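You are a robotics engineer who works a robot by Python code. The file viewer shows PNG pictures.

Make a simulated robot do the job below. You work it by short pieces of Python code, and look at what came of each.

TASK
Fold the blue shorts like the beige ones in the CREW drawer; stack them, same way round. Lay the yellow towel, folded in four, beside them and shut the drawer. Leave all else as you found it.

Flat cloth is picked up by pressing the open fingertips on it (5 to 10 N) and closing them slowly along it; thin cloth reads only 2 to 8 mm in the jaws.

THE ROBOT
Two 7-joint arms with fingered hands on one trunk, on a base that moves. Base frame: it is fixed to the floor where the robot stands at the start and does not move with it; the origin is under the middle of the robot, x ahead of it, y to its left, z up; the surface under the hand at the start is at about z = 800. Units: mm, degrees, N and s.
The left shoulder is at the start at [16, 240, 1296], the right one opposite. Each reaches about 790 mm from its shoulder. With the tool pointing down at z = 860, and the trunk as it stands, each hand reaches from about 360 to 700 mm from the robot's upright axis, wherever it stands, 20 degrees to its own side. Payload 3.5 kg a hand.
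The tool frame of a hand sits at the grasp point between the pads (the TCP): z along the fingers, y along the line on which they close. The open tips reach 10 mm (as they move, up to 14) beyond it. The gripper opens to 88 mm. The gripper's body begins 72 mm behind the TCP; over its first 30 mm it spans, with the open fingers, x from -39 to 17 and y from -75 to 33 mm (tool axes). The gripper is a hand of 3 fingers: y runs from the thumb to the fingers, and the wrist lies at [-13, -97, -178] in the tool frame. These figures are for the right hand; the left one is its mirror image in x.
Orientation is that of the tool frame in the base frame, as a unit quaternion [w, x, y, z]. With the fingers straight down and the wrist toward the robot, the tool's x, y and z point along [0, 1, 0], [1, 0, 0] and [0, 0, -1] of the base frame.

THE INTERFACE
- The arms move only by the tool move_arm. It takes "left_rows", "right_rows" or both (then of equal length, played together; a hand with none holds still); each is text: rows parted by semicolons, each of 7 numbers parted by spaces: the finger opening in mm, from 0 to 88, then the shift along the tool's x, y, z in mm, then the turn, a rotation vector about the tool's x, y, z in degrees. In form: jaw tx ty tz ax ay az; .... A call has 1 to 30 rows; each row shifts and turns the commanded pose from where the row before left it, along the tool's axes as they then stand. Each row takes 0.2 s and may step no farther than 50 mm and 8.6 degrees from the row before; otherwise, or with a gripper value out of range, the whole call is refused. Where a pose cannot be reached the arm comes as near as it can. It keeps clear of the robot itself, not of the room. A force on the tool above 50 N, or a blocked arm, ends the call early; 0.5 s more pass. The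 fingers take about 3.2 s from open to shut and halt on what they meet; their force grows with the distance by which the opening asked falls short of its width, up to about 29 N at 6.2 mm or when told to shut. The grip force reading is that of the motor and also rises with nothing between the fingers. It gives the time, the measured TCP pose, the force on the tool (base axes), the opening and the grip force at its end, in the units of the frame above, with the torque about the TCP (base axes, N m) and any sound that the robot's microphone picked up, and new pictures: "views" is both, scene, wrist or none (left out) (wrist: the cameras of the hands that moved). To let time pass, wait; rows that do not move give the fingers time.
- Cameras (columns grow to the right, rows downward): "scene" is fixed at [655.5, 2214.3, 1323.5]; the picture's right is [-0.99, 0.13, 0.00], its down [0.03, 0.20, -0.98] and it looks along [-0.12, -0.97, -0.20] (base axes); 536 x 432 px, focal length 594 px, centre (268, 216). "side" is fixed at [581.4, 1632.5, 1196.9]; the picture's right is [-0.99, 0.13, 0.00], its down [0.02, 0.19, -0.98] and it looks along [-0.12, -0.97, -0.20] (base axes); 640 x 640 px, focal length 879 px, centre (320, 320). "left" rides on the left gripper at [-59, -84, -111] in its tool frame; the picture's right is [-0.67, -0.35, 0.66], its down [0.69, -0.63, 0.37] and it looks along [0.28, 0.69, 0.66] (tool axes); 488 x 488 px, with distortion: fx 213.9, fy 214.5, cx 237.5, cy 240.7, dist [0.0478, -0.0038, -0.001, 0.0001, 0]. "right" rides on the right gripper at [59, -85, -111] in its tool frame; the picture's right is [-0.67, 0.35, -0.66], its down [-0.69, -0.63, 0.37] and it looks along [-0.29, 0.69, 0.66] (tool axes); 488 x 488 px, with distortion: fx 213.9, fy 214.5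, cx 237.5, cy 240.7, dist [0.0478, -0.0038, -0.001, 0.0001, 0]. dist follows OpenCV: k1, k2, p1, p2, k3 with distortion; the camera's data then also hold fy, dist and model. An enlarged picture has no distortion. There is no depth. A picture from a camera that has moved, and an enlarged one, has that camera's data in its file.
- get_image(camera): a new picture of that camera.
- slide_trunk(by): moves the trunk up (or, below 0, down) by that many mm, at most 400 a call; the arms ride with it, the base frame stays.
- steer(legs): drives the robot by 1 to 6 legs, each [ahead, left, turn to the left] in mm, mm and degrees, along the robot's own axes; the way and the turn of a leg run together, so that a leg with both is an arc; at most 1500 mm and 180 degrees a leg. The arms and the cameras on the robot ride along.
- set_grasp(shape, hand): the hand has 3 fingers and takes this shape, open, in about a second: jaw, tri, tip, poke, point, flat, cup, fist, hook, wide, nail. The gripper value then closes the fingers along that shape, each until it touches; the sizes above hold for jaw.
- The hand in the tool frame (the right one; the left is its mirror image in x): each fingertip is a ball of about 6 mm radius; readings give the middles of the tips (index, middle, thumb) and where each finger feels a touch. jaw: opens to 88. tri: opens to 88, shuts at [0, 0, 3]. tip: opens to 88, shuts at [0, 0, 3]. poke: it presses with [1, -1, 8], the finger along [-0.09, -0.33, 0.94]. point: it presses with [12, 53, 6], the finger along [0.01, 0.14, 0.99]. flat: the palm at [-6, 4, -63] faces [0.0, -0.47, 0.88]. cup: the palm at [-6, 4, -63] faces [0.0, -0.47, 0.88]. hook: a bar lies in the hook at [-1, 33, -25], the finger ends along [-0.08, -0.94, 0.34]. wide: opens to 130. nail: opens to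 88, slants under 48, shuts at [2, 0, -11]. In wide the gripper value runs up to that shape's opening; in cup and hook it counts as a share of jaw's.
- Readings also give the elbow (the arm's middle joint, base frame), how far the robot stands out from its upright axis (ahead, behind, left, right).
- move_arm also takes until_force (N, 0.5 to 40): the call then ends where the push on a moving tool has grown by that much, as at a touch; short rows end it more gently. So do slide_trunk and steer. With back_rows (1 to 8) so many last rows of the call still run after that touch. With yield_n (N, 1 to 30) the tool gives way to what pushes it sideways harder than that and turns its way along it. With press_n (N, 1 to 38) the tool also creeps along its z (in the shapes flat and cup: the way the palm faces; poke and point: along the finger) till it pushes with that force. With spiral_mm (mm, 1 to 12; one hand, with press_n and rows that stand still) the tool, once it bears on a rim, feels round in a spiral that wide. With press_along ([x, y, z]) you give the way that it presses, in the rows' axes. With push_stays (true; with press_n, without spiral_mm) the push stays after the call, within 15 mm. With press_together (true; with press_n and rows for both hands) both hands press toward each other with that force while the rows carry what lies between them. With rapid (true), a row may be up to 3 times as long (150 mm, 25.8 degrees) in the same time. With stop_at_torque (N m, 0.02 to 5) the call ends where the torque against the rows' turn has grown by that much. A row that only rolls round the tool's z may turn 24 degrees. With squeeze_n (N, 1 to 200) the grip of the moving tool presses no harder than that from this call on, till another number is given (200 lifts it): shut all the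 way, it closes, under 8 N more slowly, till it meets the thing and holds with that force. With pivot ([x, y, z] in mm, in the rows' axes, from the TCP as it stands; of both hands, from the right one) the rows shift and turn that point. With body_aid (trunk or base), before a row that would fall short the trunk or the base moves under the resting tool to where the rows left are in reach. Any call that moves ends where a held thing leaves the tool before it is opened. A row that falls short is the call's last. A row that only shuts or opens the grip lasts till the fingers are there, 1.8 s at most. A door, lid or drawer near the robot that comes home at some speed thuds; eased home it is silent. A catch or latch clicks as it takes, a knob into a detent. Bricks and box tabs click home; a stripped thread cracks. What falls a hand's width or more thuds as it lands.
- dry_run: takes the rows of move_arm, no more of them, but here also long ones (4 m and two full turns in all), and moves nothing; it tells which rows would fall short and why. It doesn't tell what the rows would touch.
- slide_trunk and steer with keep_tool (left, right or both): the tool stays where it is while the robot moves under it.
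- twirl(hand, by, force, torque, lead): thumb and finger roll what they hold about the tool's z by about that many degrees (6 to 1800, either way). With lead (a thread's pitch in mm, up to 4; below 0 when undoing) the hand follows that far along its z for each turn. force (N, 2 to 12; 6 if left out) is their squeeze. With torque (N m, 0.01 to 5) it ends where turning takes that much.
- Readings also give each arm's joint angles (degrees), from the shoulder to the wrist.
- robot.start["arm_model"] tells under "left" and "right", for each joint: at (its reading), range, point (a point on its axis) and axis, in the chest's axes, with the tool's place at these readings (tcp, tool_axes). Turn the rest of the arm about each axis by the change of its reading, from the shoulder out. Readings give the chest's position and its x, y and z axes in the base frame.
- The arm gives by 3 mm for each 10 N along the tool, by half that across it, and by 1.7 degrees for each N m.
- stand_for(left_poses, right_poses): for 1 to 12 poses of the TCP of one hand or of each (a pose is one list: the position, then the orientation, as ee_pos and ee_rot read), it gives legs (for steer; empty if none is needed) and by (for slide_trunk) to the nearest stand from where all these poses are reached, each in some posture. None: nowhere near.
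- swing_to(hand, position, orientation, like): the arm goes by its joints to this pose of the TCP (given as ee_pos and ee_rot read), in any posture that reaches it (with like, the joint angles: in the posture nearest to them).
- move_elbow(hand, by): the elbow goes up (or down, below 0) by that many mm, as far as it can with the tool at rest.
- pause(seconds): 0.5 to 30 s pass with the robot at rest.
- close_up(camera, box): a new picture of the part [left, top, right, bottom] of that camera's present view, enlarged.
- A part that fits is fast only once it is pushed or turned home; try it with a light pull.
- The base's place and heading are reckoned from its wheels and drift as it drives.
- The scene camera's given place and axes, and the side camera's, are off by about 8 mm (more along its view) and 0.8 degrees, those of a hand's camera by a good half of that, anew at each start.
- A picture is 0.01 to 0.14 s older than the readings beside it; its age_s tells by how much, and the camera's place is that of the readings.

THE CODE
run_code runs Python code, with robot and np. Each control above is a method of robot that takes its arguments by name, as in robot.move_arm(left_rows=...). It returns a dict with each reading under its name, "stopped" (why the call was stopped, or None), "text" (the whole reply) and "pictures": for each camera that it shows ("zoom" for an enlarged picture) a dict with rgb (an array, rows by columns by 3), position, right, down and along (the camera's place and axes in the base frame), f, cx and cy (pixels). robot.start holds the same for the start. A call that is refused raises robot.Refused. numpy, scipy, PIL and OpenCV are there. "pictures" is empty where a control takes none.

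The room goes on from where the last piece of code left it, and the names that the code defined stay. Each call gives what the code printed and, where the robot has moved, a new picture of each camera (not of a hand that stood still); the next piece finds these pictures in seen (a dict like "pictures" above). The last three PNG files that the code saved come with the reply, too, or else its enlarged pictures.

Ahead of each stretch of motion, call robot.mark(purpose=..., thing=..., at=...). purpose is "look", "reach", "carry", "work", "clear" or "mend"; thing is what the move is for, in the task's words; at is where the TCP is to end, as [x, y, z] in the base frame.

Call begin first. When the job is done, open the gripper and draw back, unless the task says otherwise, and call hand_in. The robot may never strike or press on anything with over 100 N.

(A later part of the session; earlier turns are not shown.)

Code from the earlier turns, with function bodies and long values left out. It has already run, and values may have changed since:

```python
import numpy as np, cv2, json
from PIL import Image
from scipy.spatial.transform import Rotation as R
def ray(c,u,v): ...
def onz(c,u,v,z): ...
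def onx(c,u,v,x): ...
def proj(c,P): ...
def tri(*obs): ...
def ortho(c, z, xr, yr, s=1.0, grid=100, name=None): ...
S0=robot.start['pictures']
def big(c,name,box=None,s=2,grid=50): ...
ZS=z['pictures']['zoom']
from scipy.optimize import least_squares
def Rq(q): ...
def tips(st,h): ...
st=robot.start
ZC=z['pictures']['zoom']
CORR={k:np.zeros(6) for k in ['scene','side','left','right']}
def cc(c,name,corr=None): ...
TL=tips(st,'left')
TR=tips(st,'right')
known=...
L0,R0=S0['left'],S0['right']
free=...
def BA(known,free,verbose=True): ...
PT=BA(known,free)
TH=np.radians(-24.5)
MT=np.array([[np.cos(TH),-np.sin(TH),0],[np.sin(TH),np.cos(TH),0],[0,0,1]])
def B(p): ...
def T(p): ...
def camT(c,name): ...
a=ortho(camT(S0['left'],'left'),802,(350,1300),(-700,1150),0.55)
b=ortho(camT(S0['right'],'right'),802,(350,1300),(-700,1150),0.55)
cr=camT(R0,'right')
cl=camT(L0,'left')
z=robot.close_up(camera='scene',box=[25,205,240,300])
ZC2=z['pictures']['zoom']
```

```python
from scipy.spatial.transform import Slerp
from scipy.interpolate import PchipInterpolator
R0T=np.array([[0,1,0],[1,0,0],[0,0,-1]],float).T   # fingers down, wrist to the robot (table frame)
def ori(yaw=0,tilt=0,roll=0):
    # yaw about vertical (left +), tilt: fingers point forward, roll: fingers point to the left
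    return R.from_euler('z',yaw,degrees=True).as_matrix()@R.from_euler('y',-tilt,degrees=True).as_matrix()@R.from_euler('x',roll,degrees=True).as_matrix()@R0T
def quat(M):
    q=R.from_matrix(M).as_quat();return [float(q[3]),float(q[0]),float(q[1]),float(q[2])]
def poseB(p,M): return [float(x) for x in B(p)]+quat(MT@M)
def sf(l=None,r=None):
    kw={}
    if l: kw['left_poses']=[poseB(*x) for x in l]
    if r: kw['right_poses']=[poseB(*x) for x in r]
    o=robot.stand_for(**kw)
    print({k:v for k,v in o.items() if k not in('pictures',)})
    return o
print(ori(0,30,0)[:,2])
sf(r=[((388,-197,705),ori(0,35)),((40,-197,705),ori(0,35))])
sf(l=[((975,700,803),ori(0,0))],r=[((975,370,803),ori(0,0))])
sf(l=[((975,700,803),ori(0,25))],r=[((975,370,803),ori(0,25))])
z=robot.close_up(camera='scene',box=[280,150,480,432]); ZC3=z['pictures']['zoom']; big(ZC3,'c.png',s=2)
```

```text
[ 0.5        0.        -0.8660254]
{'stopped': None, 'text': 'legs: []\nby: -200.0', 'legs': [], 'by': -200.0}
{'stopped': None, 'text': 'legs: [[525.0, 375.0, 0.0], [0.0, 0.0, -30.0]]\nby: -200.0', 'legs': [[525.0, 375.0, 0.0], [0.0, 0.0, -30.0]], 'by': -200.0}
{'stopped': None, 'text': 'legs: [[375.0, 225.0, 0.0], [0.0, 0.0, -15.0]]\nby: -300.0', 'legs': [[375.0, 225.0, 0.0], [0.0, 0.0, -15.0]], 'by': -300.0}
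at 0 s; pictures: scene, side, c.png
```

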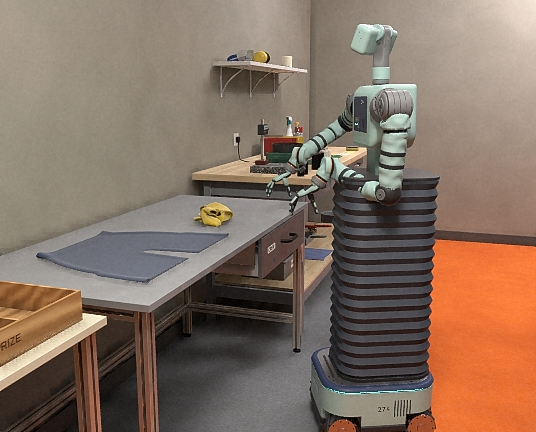

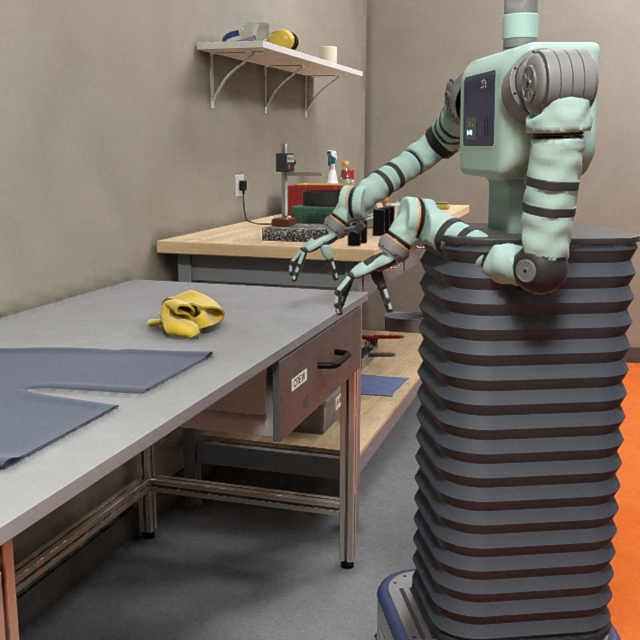

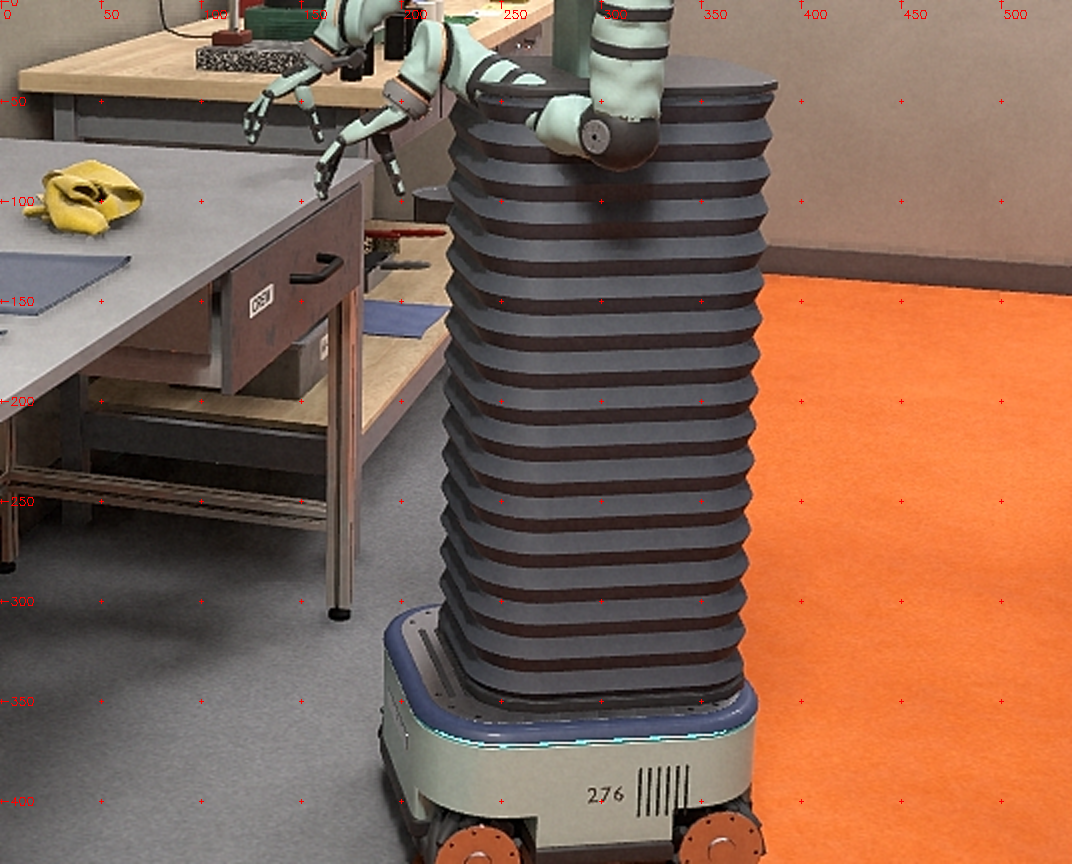

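```python
from scipy.interpolate import CubicHermiteSpline
ST=dict(robot.start)
OFF=np.zeros(3)   # correction of odometry: true table pose = Rz(OFF[2]) * told + OFF[:2]
def RzM(a): return R.from_euler('z',a,degrees=True).as_matrix()
def toT(p): return RzM(OFF[2])@T(p)+np.array([OFF[0],OFF[1],0])
def toB(p): return B(RzM(-OFF[2])@(np.array(p,float)-np.array([OFF[0],OFF[1],0])))
def dirT(d): return RzM(OFF[2])@T(d)
def cur(h,st=None):
    st=st or ST
    return toT(st[h+'_ee_pos']), RzM(OFF[2])@MT.T@Rq(st[h+'_ee_rot'])
def ytr(M):
    a=R.from_matrix(M@R0T.T).as_euler('ZYX',degrees=True);return np.array([a[0],-a[1],a[2]])
def base(st=None):
    st=st or ST; x,y,h=st['robot x, y, heading'];p=toT([x,y,0]);return np.array([p[0],p[1],h+24.5+OFF[2]])
def camT(c,name):
    d=cc(c,name)
    if name in('left','right'):
        d['position']=toT(d['position'])
        for k in ['right','down','along']: d[k]=dirT(d[k])
    else:
        for k in ['position','right','down','along']: d[k]=T(d[k])
    return d
def show(o=None):
    o=o or ST
    print('t',o.get('t'),'stopped',o.get('stopped'),'base',base(o).round(1),'chest',toT(o['chest position']).round(0),'pitch',round(float(np.degrees(np.arcsin(-o['chest axes'][0][2]))),1),'trunk',o['trunk travel left (down, up)'])
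    for h in['left','right']:
        p,M=cur(h,o);print(' ',h,p.round(1),ytr(M).round(1),'w',o[h+'_gripper_width'],'gf',o[h+'_grip_force'],'F',dirT(o[h+'_contact_force']).round(1),'elb',toT(o[h+'_elbow']).round(0),'q',np.round(o[h+'_joint angles']).astype(int).tolist())
    for l in o.get('text','').split('\n'):
        if not any(l.startswith(k) for k in ['t:','left_ee','right_ee','left_contact','right_contact','left_wrist','right_wrist','left_grip','right_grip','left_shape','right_shape','left_fingertips','right_fingertips','left_joint','right_joint','left_elbow','right_elbow','trunk travel','robot x','stands out','chest']): print('  >',l)
def upd(o,v=True):
    global ST
    ST=dict(o)
    if v: show(o)
    return o
JAW={'left':88.,'right':88.}
def samples(p0,a0,j0,wps,ease=True):
    # wps: (n rows, pos, (yaw,tilt,roll), jaw); None keeps the value
    t=[0];X=[np.r_[p0,a0,j0]]
    for n,p,a,j in wps:
        x=X[-1].copy()
        if p is not None:x[:3]=p
        if a is not None:x[3:6]=a
        if j is not None:x[6]=j
        t.append(t[-1]+n);X.append(x)
    t=np.array(t,float);X=np.array(X)
    if ease is None:
        tt=np.arange(1,t[-1]+1);return np.stack([np.interp(tt,t,X[:,i]) for i in range(7)],1)
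    d=PchipInterpolator(t,X).derivative()(t)
    if ease:
        d[0]=0.4*(X[1]-X[0])/(t[1]-t[0]);d[-1]=0.3*(X[-1]-X[-2])/(t[-1]-t[-2])
    return CubicHermiteSpline(t,X,d)(np.arange(1,t[-1]+1))
def mkrows(p,M,S):
    rows=[]
    for s in S:
        M2=ori(*s[3:6]);d=M.T@(s[:3]-p);r=np.degrees(R.from_matrix(M.T@M2).as_rotvec())
        rows.append(np.r_[np.clip(s[6],0,130),d,r]);p=s[:3];M=M2
    return np.array(rows)
def txt(rows): return '; '.join(' '.join('%.2f'%x for x in r) for r in rows)
def plan(h,wps,ease=True):
    p,M=cur(h);S=samples(p,ytr(M),JAW[h],wps,ease);return mkrows(p,M,S),S
def dry(left=None,right=None,ease=True):
    kw={}
    for h,w in(('left',left),('right',right)):
        if w:
            rows,S=plan(h,w,ease);print(h,len(rows),'max step',np.linalg.norm(rows[:,1:4],axis=1).max().round(1),np.linalg.norm(rows[:,4:],axis=1).max().round(1))
            if len(rows)>30:
                p,M=cur(h);idx=np.unique(np.round(np.linspace(0,len(S)-1,30)).astype(int));rows=mkrows(p,M,S[idx])
            kw[h+'_rows']=txt(rows)
    o=robot.dry_run(**kw);print(o['text']);return o
def go(left=None,right=None,ease=True,v=True,**kw):
    RR={}
    for h,w in(('left',left),('right',right)):
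        if w:
            RR[h]=plan(h,w,ease)[0]
            a=np.linalg.norm(RR[h][:,1:4],axis=1).max();b=np.linalg.norm(RR[h][:,4:],axis=1).max()
            assert kw.get('rapid') or (a<=49.9 and b<=8.55),(h,a,b)
    n=len(next(iter(RR.values())));assert all(len(r)==n for r in RR.values())
    k=int(np.ceil(n/30));cuts=np.round(np.linspace(0,n,k+1)).astype(int)
    for i in range(k):
        o=robot.move_arm(**{h+'_rows':txt(r[cuts[i]:cuts[i+1]]) for h,r in RR.items()},**kw)
        for h,r in RR.items(): JAW[h]=float(r[cuts[i+1]-1,0])
        upd(o,False)
        if o['stopped']: break
    if v: show(o)
    return o
def mark(purpose,thing,p): robot.mark(purpose=purpose,thing=thing,at=[float(round(x,1)) for x in toB(p)])
def leg_to(u,v,h):
    b=base();d=RzM(-b[2])@np.array([u-b[0],v-b[1],0]);dh=h-b[2];a=np.radians(dh)
    if abs(a)>1e-4:
        V=np.array([[np.sin(a),-(1-np.cos(a))],[1-np.cos(a),np.sin(a)]])/a;d2=np.linalg.solve(V,d[:2])
    else: d2=d[:2]
    return [float(d2[0]),float(d2[1]),float(dh)]
def virt(p,a,stand,dz=0):
    # a pose as it would be from another stand, moved into the present one
    b=base();q=RzM(-stand[2])@(np.array(p,float)-[stand[0],stand[1],0]);q=RzM(b[2])@q+[b[0],b[1],-dz]
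    return q,(a[0]-stand[2]+b[2],a[1],a[2])
show()
for stand in [(60,420,0),(0,420,0),(60,430,-25)]:
    print(stand)
    w=[(8,*virt((330,-197,800),(0,35,0),stand,-200),40),(3,*virt((388,-197,705),(0,35,0),stand,-200),40),(15,*virt((-20,-197,705),(0,35,0),stand,-200),40)]
    o=dry(right=w)
print(o.keys())
```

```text
t 0.0 stopped None base [-0.4  1.4 24.3] chest [ -20.  -12. 1295.] pitch 1.2 trunk [-370.0, 85.0]
  left [266.5  85.4 881.9] [24.5 -0.   0. ] w 87.5 gf 0.1 F [0. 0. 0.] elb [-70. 199. 995.] q [-1, -1, -56, 110, 0, -104, 83]
  right [ 476.2 -262.7  883.9] [24.7 -0.2  0. ] w 87.5 gf 0.0 F [0. 0. 0.] elb [ 215. -484. 1211.] q [-14, 76, -22, 111, 40, -36, 56]
(60, 420, 0)
right 26 max step 53.0 6.2
every row is in reach
right fingertips at the last pose, as now bent (base frame): [[-41.0, -609.0, 933.0], [-40.0, -623.0, 932.0], [-123.0, -613.0, 876.0]]
(0, 420, 0)
right 26 max step 52.3 6.2
every row is in reach
right fingertips at the last pose, as now bent (base frame): [[19.0, -609.0, 932.0], [20.0, -623.0, 932.0], [-63.0, -614.0, 876.0]]
(60, 430, -25)
right 26 max step 51.6 7.5
every row is in reach
right fingertips at the last pose, as now bent (base frame): [[225.0, -578.0, 933.0], [232.0, -590.0, 933.0], [153.0, -617.0, 877.0]]
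dict_keys(['stopped', 'text', 'every row is in reach', 'right fingertips at the last pose, as now bent (base frame)', 'pictures'])
at 0 s; pictures: scene, side
```

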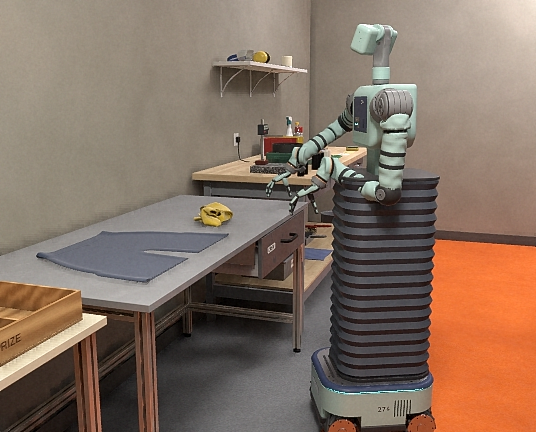

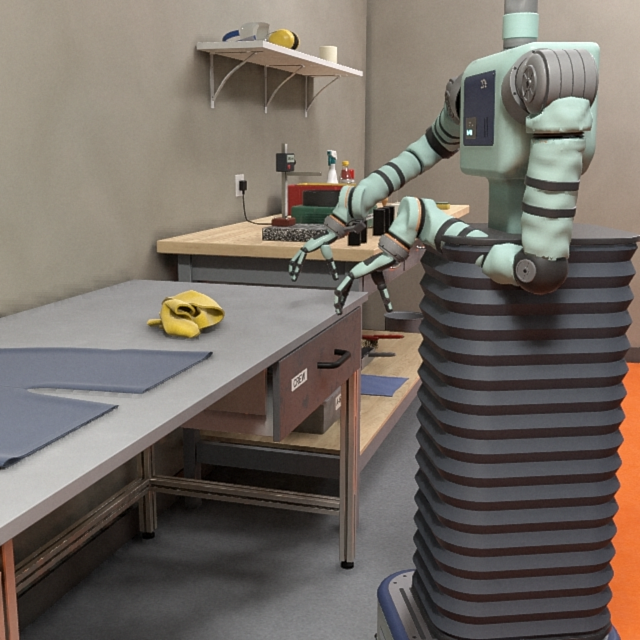

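```python
mark('reach','CREW drawer handle',(388,-197,705))
lg=leg_to(10,420,0);print(lg)
o=upd(robot.steer(legs=[lg]))
o=upd(robot.slide_trunk(by=-200,keep_tool='both'))
print(o['stands out'])
```

```text
[99.04020354820658, 410.0454687446124, -24.3]
t 3.1 stopped None base [ 7.00e+00  4.17e+02 -4.00e-01] chest [ -13.  416. 1295.] pitch 1.2 trunk [-370.0, 85.0]
  left [287.9 383.9 881.8] [-0.4 -0.1  0.1] w 87.5 gf 0.1 F [ 0.9 -0.1  1. ] elb [ 30. 627. 995.] q [-2, -1, -56, 110, 0, -104, 83]
  right [332.  -20.3 884.4] [-0.2 -0.1  0.1] w 87.5 gf 0.1 F [ 0.1 -0.2 -1. ] elb [   2. -112. 1211.] q [-14, 76, -22, 111, 41, -36, 56]
t 4.0 stopped None base [ 6.900e+00  4.169e+02 -4.000e-01] chest [ -12.  415. 1286.] pitch 1.4 trunk [-358.0, 97.0]
  left [287.5 382.6 881.9] [-0.4 -0.1  0.1] w 87.5 gf 0.1 F [1.2 0.1 1.2] elb [ 28. 623. 986.] q [-2, -2, -56, 111, 0, -106, 82]
  right [331.6 -21.8 884. ] [-0.2 -0.1  0.1] w 87.5 gf 0.0 F [-0.1 -0.4  0.5] elb [   2. -116. 1211.] q [-15, 78, -21, 113, 41, -36, 57]
  > left hand out of reach, approached as far as the arm can: row 1
[390.0, 250.0, 300.0, 600.0]
at 4 s; pictures: scene, right, left, side
```

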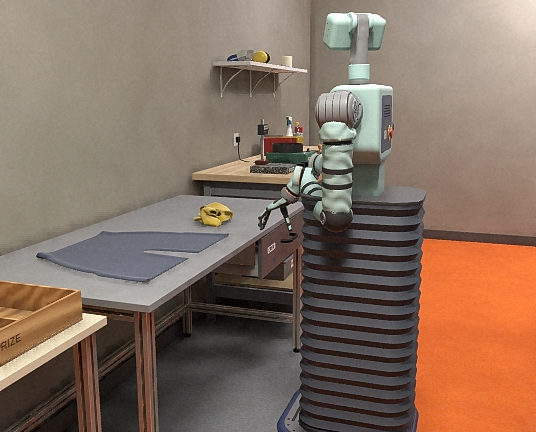

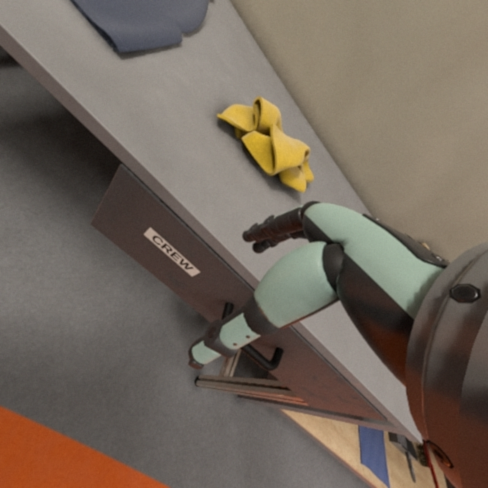

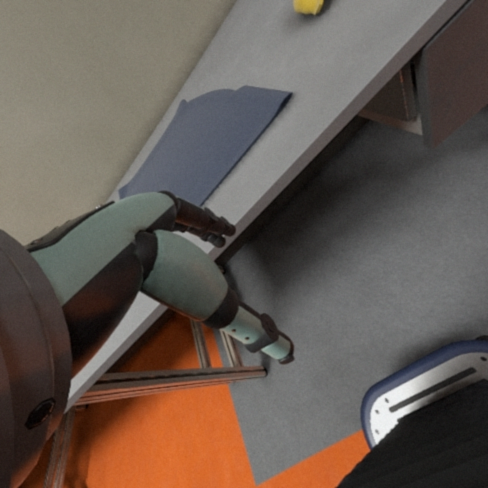

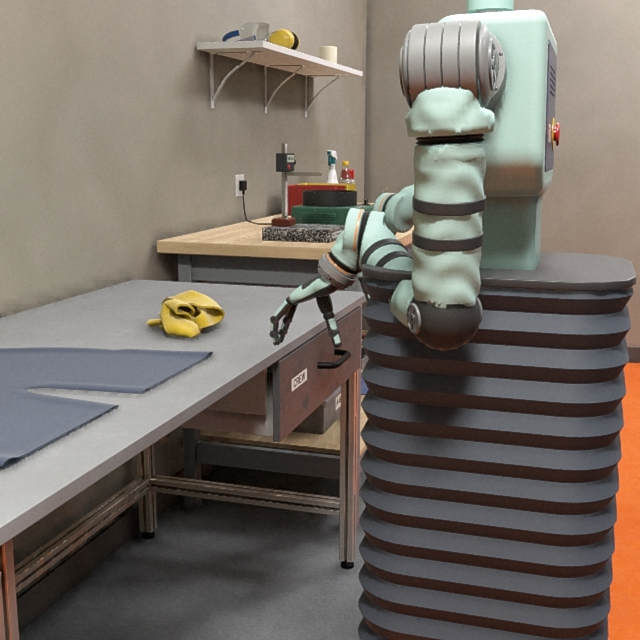

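```python
PTT={k:T(v) for k,v in PT.items()}
cr=camT(seen['right'],'right');cl=camT(seen['left'],'left')
for k in ['labTL','labBL','labTR','labBR','dTL','dBL','hL','hR','shNR']: print(k,proj(cr,PTT[k])[0].round(1),proj(cl,PTT[k])[0].round(1))
a=big(seen['right'],None,[80,150,300,380],4,20)
Image.fromarray(a).save('a.png')
dry(left=[(8,(420,690,900),(0,20,0),88)],right=[(8,(335,-197,935),(0,35,0),44)])
```

```text
labTL [146.8 224.9] [489.1  34.6]
labBL [140.1 232.3] [486.1  56.7]
labTR [197.8 270.8] [604.  -73.3]
labBR [189.1 275. ] [591.2 -39.1]
dTL [116.2 162. ] [424.2  50.8]
dBL [ 87.  222.5] [431.1 150.8]
hL [228.6 303.6] [nan nan]
hR [278.9 348.7] [nan nan]
shNR [112.5  46.4] [290.   97.7]
left 8 max step 54.9 3.3
right 8 max step 29.9 5.8
every row is in reach
left fingertips at the last pose, as now bent (base frame): [[709.0, 431.0, 916.0], [716.0, 443.0, 915.0], [627.0, 474.0, 883.0]]
right fingertips at the last pose, as now bent (base frame): [[263.0, -329.0, 963.0], [259.0, -343.0, 963.0], [187.0, -300.0, 907.0]]
at 4 s; pictures: scene, side, a.png
```

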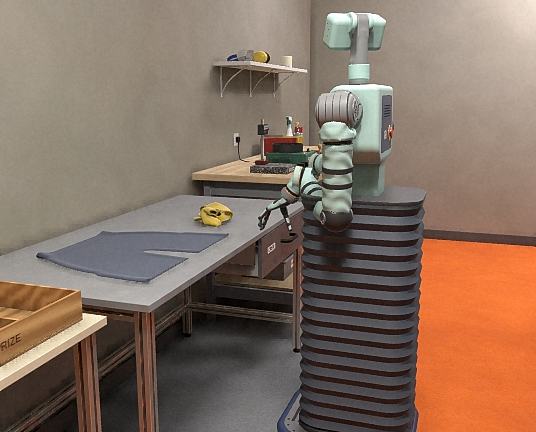

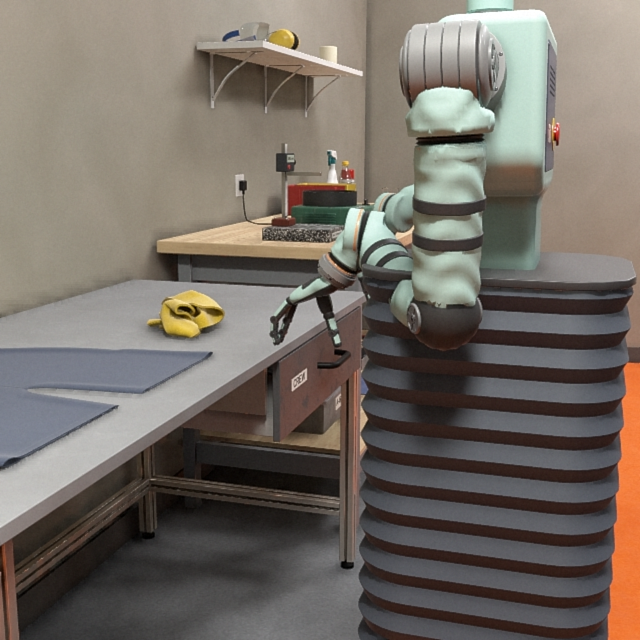

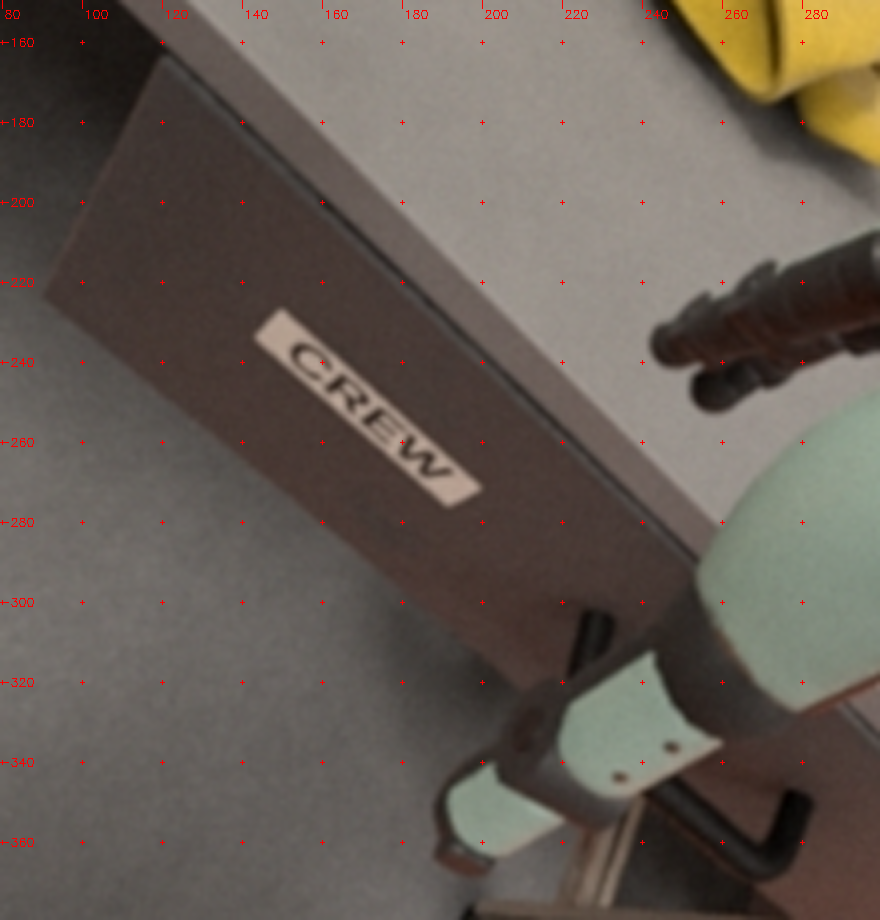

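```python
mark('reach','CREW drawer handle',(388,-197,705))
go(left=[(10,(430,700,900),(0,20,0),88)],right=[(10,(345,-197,930),(0,35,0),44)])
o=upd(robot.slide_trunk(by=-185,keep_tool='left'))
print(o['stands out'])
```

```text
t 7.2 stopped None base [ 6.900e+00  4.169e+02 -4.000e-01] chest [ -12.  416. 1283.] pitch 1.5 trunk [-358.0, 97.0]
  left [429.7 701.4 900.8] [-0.1 19.7  0.1] w 87.5 gf 0.1 F [1.4 0.4 0.5] elb [  48.  881. 1080.] q [-1, 51, -30, 117, 9, -54, 75]
  right [ 345.6 -195.6  931.9] [-0.  34.8 -0.1] w 43.6 gf 0.0 F [-0.7 -0.2 -2.9] elb [ -48. -101. 1186.] q [-28, 69, -2, 80, 15, 27, 39]
  > left joints allow a turn about the tool's z of: [290.0, -90.0]
  > right joints allow a turn about the tool's z of: [230.0, -240.0]
t 9.7 stopped None base [ 6.900e+00  4.169e+02 -4.000e-01] chest [  20.  416. 1158.] pitch 7.4 trunk [-233.0, 222.0]
  left [429.9 701.7 901.3] [-0.1 20.2 -0.1] w 87.5 gf 0.1 F [0.5 0.3 2.1] elb [  79.  922. 1009.] q [2, 63, -14, 140, 32, -75, 80]
  right [ 345.7 -195.5  807. ] [-0.  34.8 -0.1] w 43.6 gf 0.0 F [ 0.2  0.4 -1.5] elb [ -42.  -97. 1067.] q [-31, 67, 5, 83, 15, 29, 38]
  > left hand out of reach, approached as far as the arm can: row 1
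[480.0, 250.0, 580.0, 680.0]
at 10 s; pictures: scene, right, left, side
```

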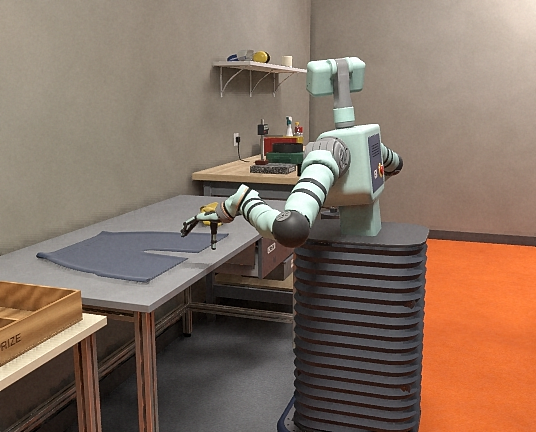

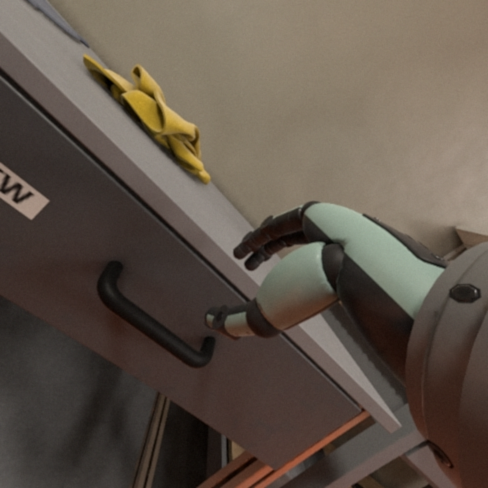

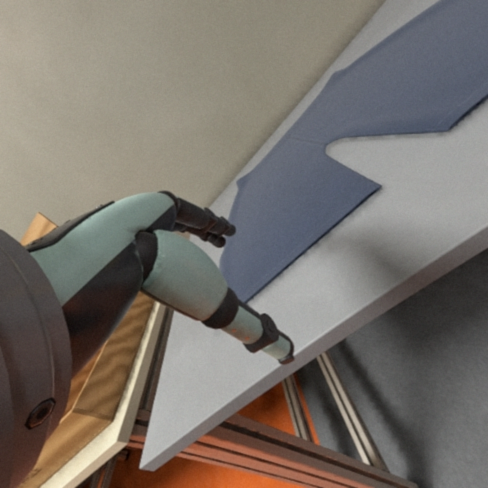

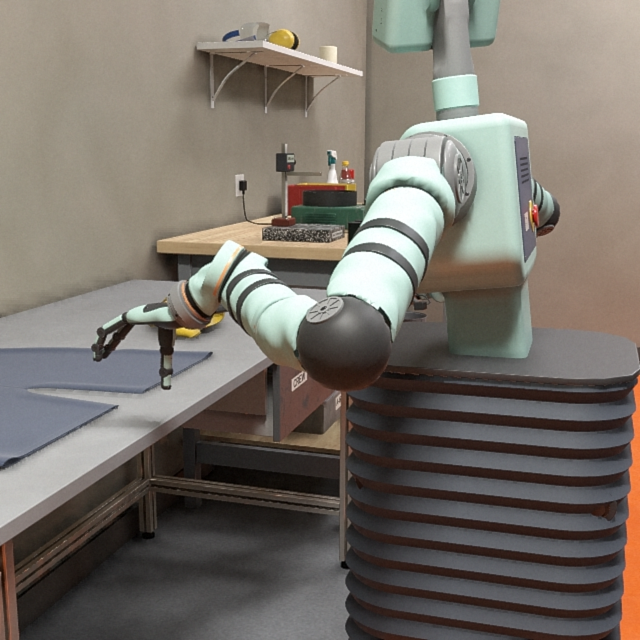

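```python
cr=camT(seen['right'],'right');P_h1=seen['right']
for k in ['labTR','labBR','hL','hR']: print(k,proj(cr,PTT[k])[0].round(1))
bar=np.array([[388,v,705] for v in(-150,-175,-197,-220,-245)])
im=big(seen['right'],None,[0,150,280,400],4,20)
for u,v in proj(cr,bar): cv2.circle(im,(int((u+.5)*4),int((v-150+.5)*4)),3,(0,255,0),-1)
Image.fromarray(im).save('a.png')
print(ST['right_fingertips'])
dry(right=[(3,(358,-197,752),(0,35,0),44),(3,(390,-197,702),(0,35,0),44),(20,(-30,-197,702),None,None)])
```

```text
labTR [ 42.  195.5]
labBR [ 23.2 214.8]
hL [111.5 264.5]
hR [206.4 339.5]
[[5.1, 27.5, 3.2], [-9.1, 28.1, 3.2], [0.5, -28.7, 2.9]]
right 26 max step 30.0 0.1
every row is in reach
right fingertips at the last pose, as now bent (base frame): [[-85.0, -172.0, 714.0], [-91.0, -185.0, 714.0], [-128.0, -158.0, 682.0]]
at 10 s; pictures: scene, side, a.png
```

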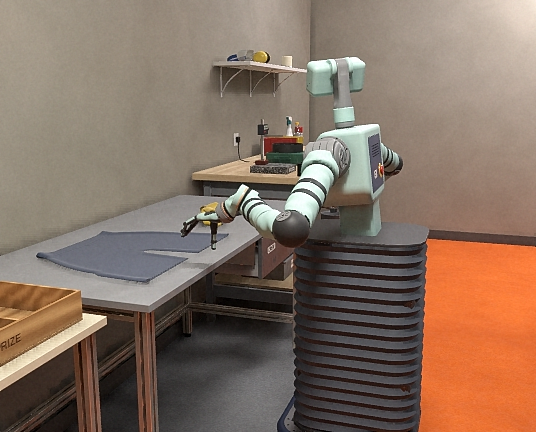

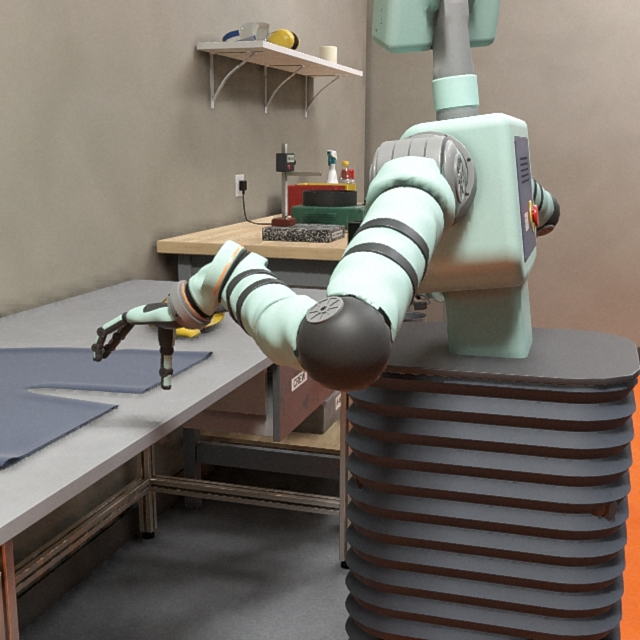

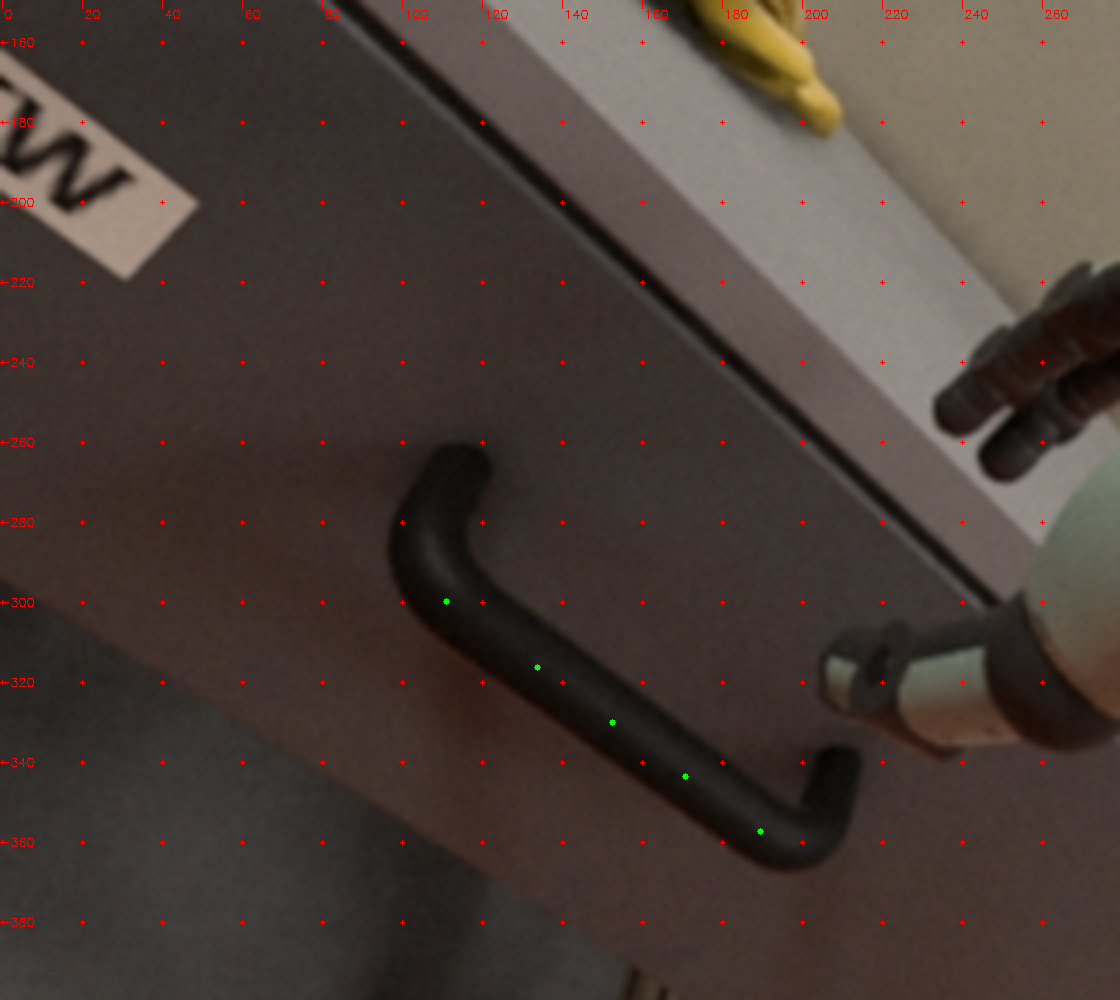

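```python
mark('reach','CREW drawer handle',(391,-197,701))
go(right=[(3,(362,-197,746),(0,35,0),40),(4,(391,-197,701),(0,35,0),38)])
o=upd(robot.move_arm(right_rows='0 0 0 0 0 0 0; 0 0 0 0 0 0 0'));JAW['right']=0
```

```text
t 12.1 stopped None base [ 6.900e+00  4.169e+02 -4.000e-01] chest [  20.  416. 1158.] pitch 7.5 trunk [-233.0, 222.0]
  left [430.1 701.8 900.5] [-0.1 20.1 -0. ] w 87.5 gf 0.2 F [1.1 0.9 1.6] elb [  79.  922. 1009.] q [2, 63, -14, 140, 32, -75, 80]
  right [ 390.3 -197.3  700.8] [-0.1 35.2  0.1] w 38.3 gf 0.0 F [ 2.1 -0.2 -0.5] elb [ 41. -71. 981.] q [-4, 57, -15, 53, 4, 41, 34]
  > right joints allow a turn about the tool's z of: [220.0, -40.0]
t 14.0 stopped None base [ 6.900e+00  4.169e+02 -4.000e-01] chest [  22.  415. 1158.] pitch 7.5 trunk [-233.0, 222.0]
  left [430.9 700.8 900.4] [-0.1 20.1 -0. ] w 87.5 gf 0.0 F [0.4 1.2 1.8] elb [  79.  922. 1009.] q [2, 63, -14, 140, 32, -75, 80]
  right [ 391.2 -197.6  697.6] [-0.4 35.2  0.3] w 3.3 gf 28.4 F [ 2.2  1.2 -1.2] elb [ 42. -71. 980.] q [-4, 56, -15, 53, 4, 41, 34]
  > left_mean force: [1.21, 0.55, 1.93]
  > right_mean force: [1.57, -1.16, -0.52]
  > right_touch: [[7.0, 7.2, -4.6], [-9.1, 4.5, -2.0], [1.3, -6.7, -5.4]]
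  > right joints allow a turn about the tool's z of: [220.0, -40.0]
at 14 s; pictures: scene, right, side
```

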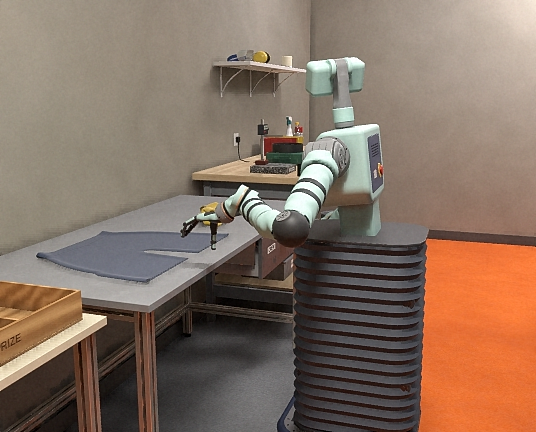

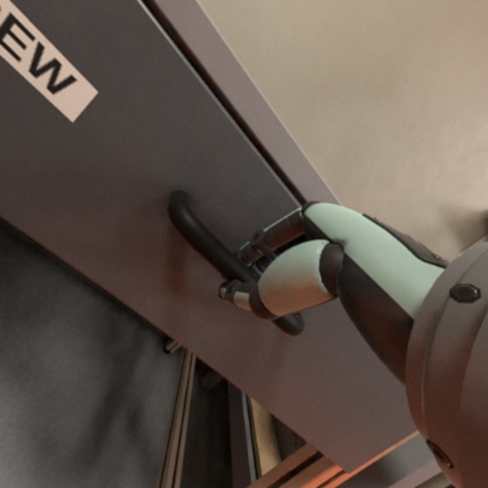

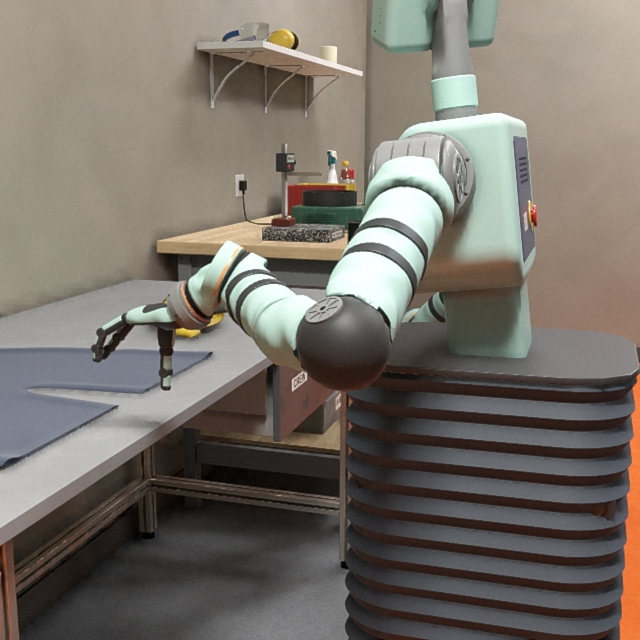

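```python
p,M=cur('right');a=ytr(M)
mark('work','CREW drawer',(-20,p[1],p[2]))
o=go(right=[(21,(p[0]-420,p[1],p[2]),None,0)],ease=None,until_force=16,yield_n=8)
```

```text
t 31.0 stopped stopped in row 21 (right hand): the force on the tool changed by as much as was asked; the commanded pose now lies on the row's line, as far along as the tool got base [ 6.800e+00  4.169e+02 -4.000e-01] chest [  19.  416. 1158.] pitch 7.4 trunk [-235.0, 220.0]
  left [429.4 701.7 900.4] [-0.1 20.2 -0.1] w 87.5 gf 0.0 F [1.1 2.2 0.5] elb [  79.  922. 1008.] q [2, 63, -14, 140, 32, -75, 80]
  right [  -9.3 -194.5  694.8] [-0.7 35.3  0.7] w 1.7 gf 29.4 F [ 6.3  0.9 -0.6] elb [-102.  -23.  988.] q [-33, 45, -11, 24, -17, 108, 4]
  > right_touch: [[6.2, 10.5, -9.2], [-10.2, 6.9, -3.7], [1.1, -4.0, -6.9]]
  > right joints allow a turn about the tool's z of: [90.0, 0.0]
  > stopped in row 21 (right hand): the force on the tool changed by as much as was asked; the commanded pose now lies on the row's line, as far along as the tool got
at 31 s; pictures: scene, right, side
```

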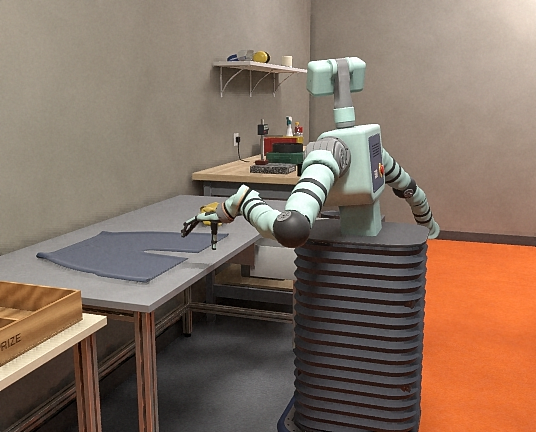

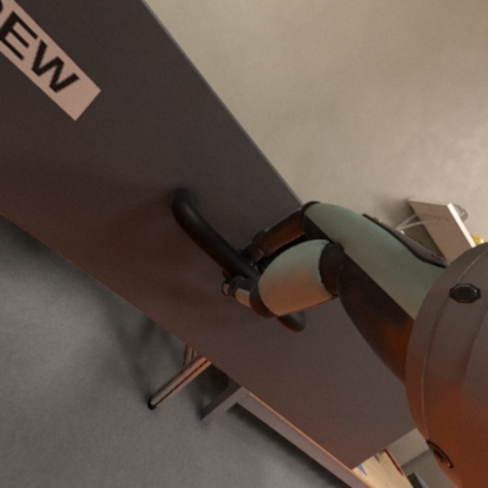

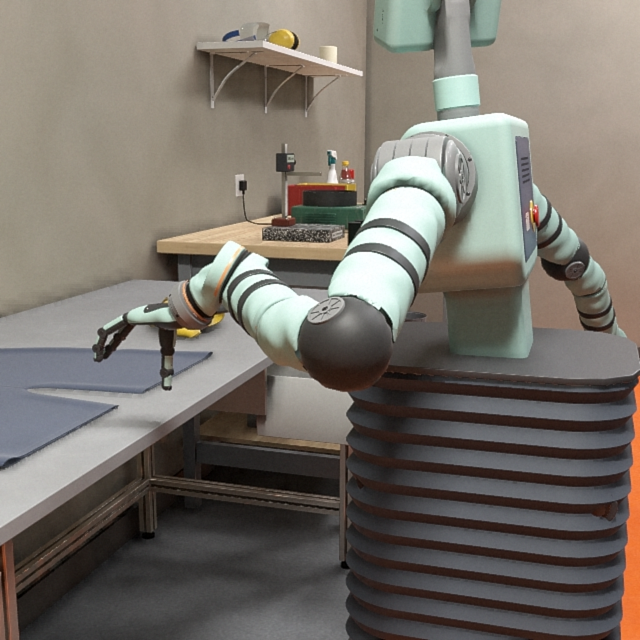

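```python
p,M=cur('right')
JAW['right']=38
w=[(3,p-45*M[:,2],None,38),(4,(-35,-200,840),(-5,20,0),60),(7,(170,-240,910),(-10,-12,0),88)]
o=dry(right=w)
if 'every row is in reach' in o['text']:
    mark('clear','CREW drawer handle',(170,-240,910))
    upd(robot.move_arm(right_rows='38 0 0 0 0 0 0'),False)
    go(right=w)
    P_d1=robot.get_image(camera='right')['pictures']['right']
    ortho(camT(P_d1,'right'),640,(0,480),(-560,180),1.4,50,'a.png')
```

```text
right 14 max step 43.4 5.7
every row is in reach
right fingertips at the last pose, as now bent (base frame): [[61.0, -286.0, 907.0], [51.0, -298.0, 909.0], [51.0, -285.0, 912.0]]
t 37.0 stopped None base [ 6.900e+00  4.169e+02 -4.000e-01] chest [  20.  416. 1157.] pitch 7.5 trunk [-235.0, 220.0]
  left [429.9 701.8 900.4] [-0.1 20.1 -0. ] w 87.5 gf 0.0 F [-0.1  0.9  0.8] elb [  79.  922. 1008.] q [2, 63, -14, 140, 32, -75, 80]
  right [ 168.2 -240.2  912. ] [-10.  -12.2   0. ] w 81.5 gf 0.0 F [-1.8  0.6  0.6] elb [-122.  -71. 1111.] q [-52, 59, 56, 98, -113, 80, 134]
  > right joints allow a turn about the tool's z of: [40.0, -360.0]
at 37 s; pictures: scene, right, side, a.png
```

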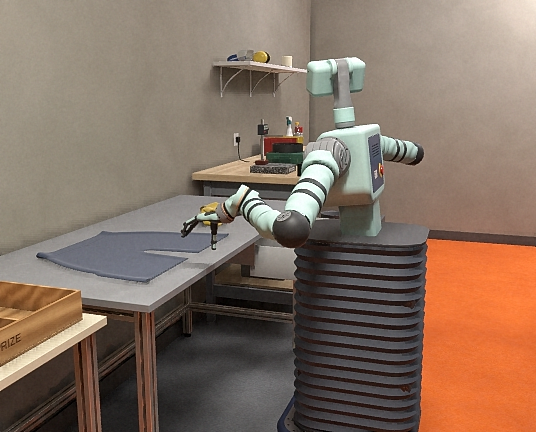

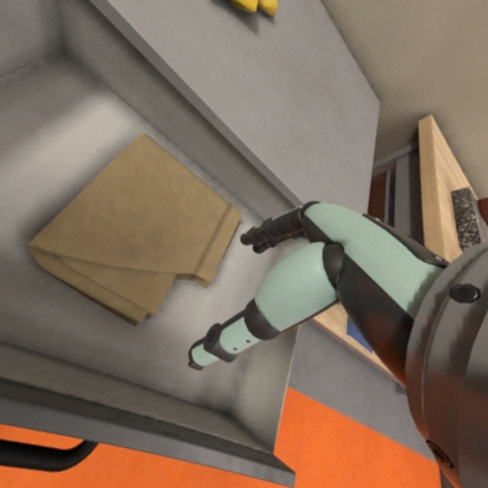

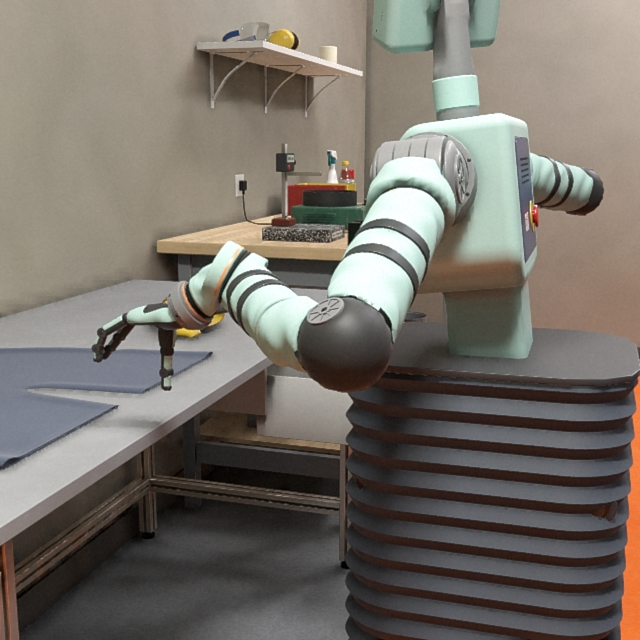

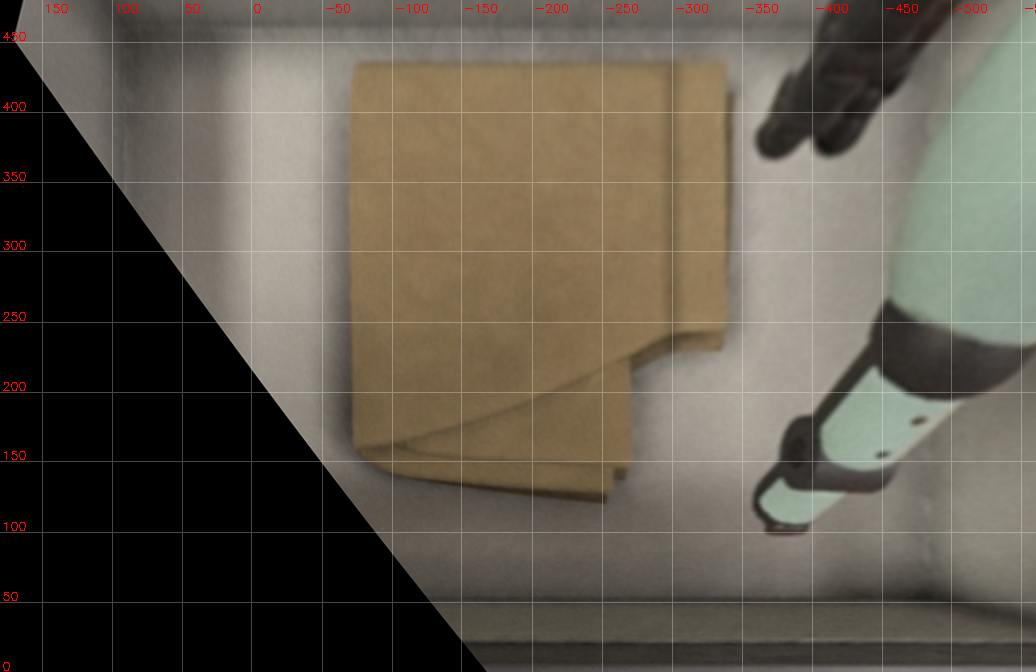

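```python
Zb1=robot.close_up(camera='right',box=[15,115,255,345])['pictures']['zoom'];big(Zb1,'a.png',s=2,grid=0)
Zb2=robot.close_up(camera='right',box=[110,230,230,340])['pictures']['zoom'];big(Zb2,'b.png',s=2,grid=0)
Zb3=robot.close_up(camera='right',box=[15,210,135,330])['pictures']['zoom'];big(Zb3,'c.png',s=2,grid=0)
```

```text
at 41 s; pictures: a.png, b.png, c.png
```

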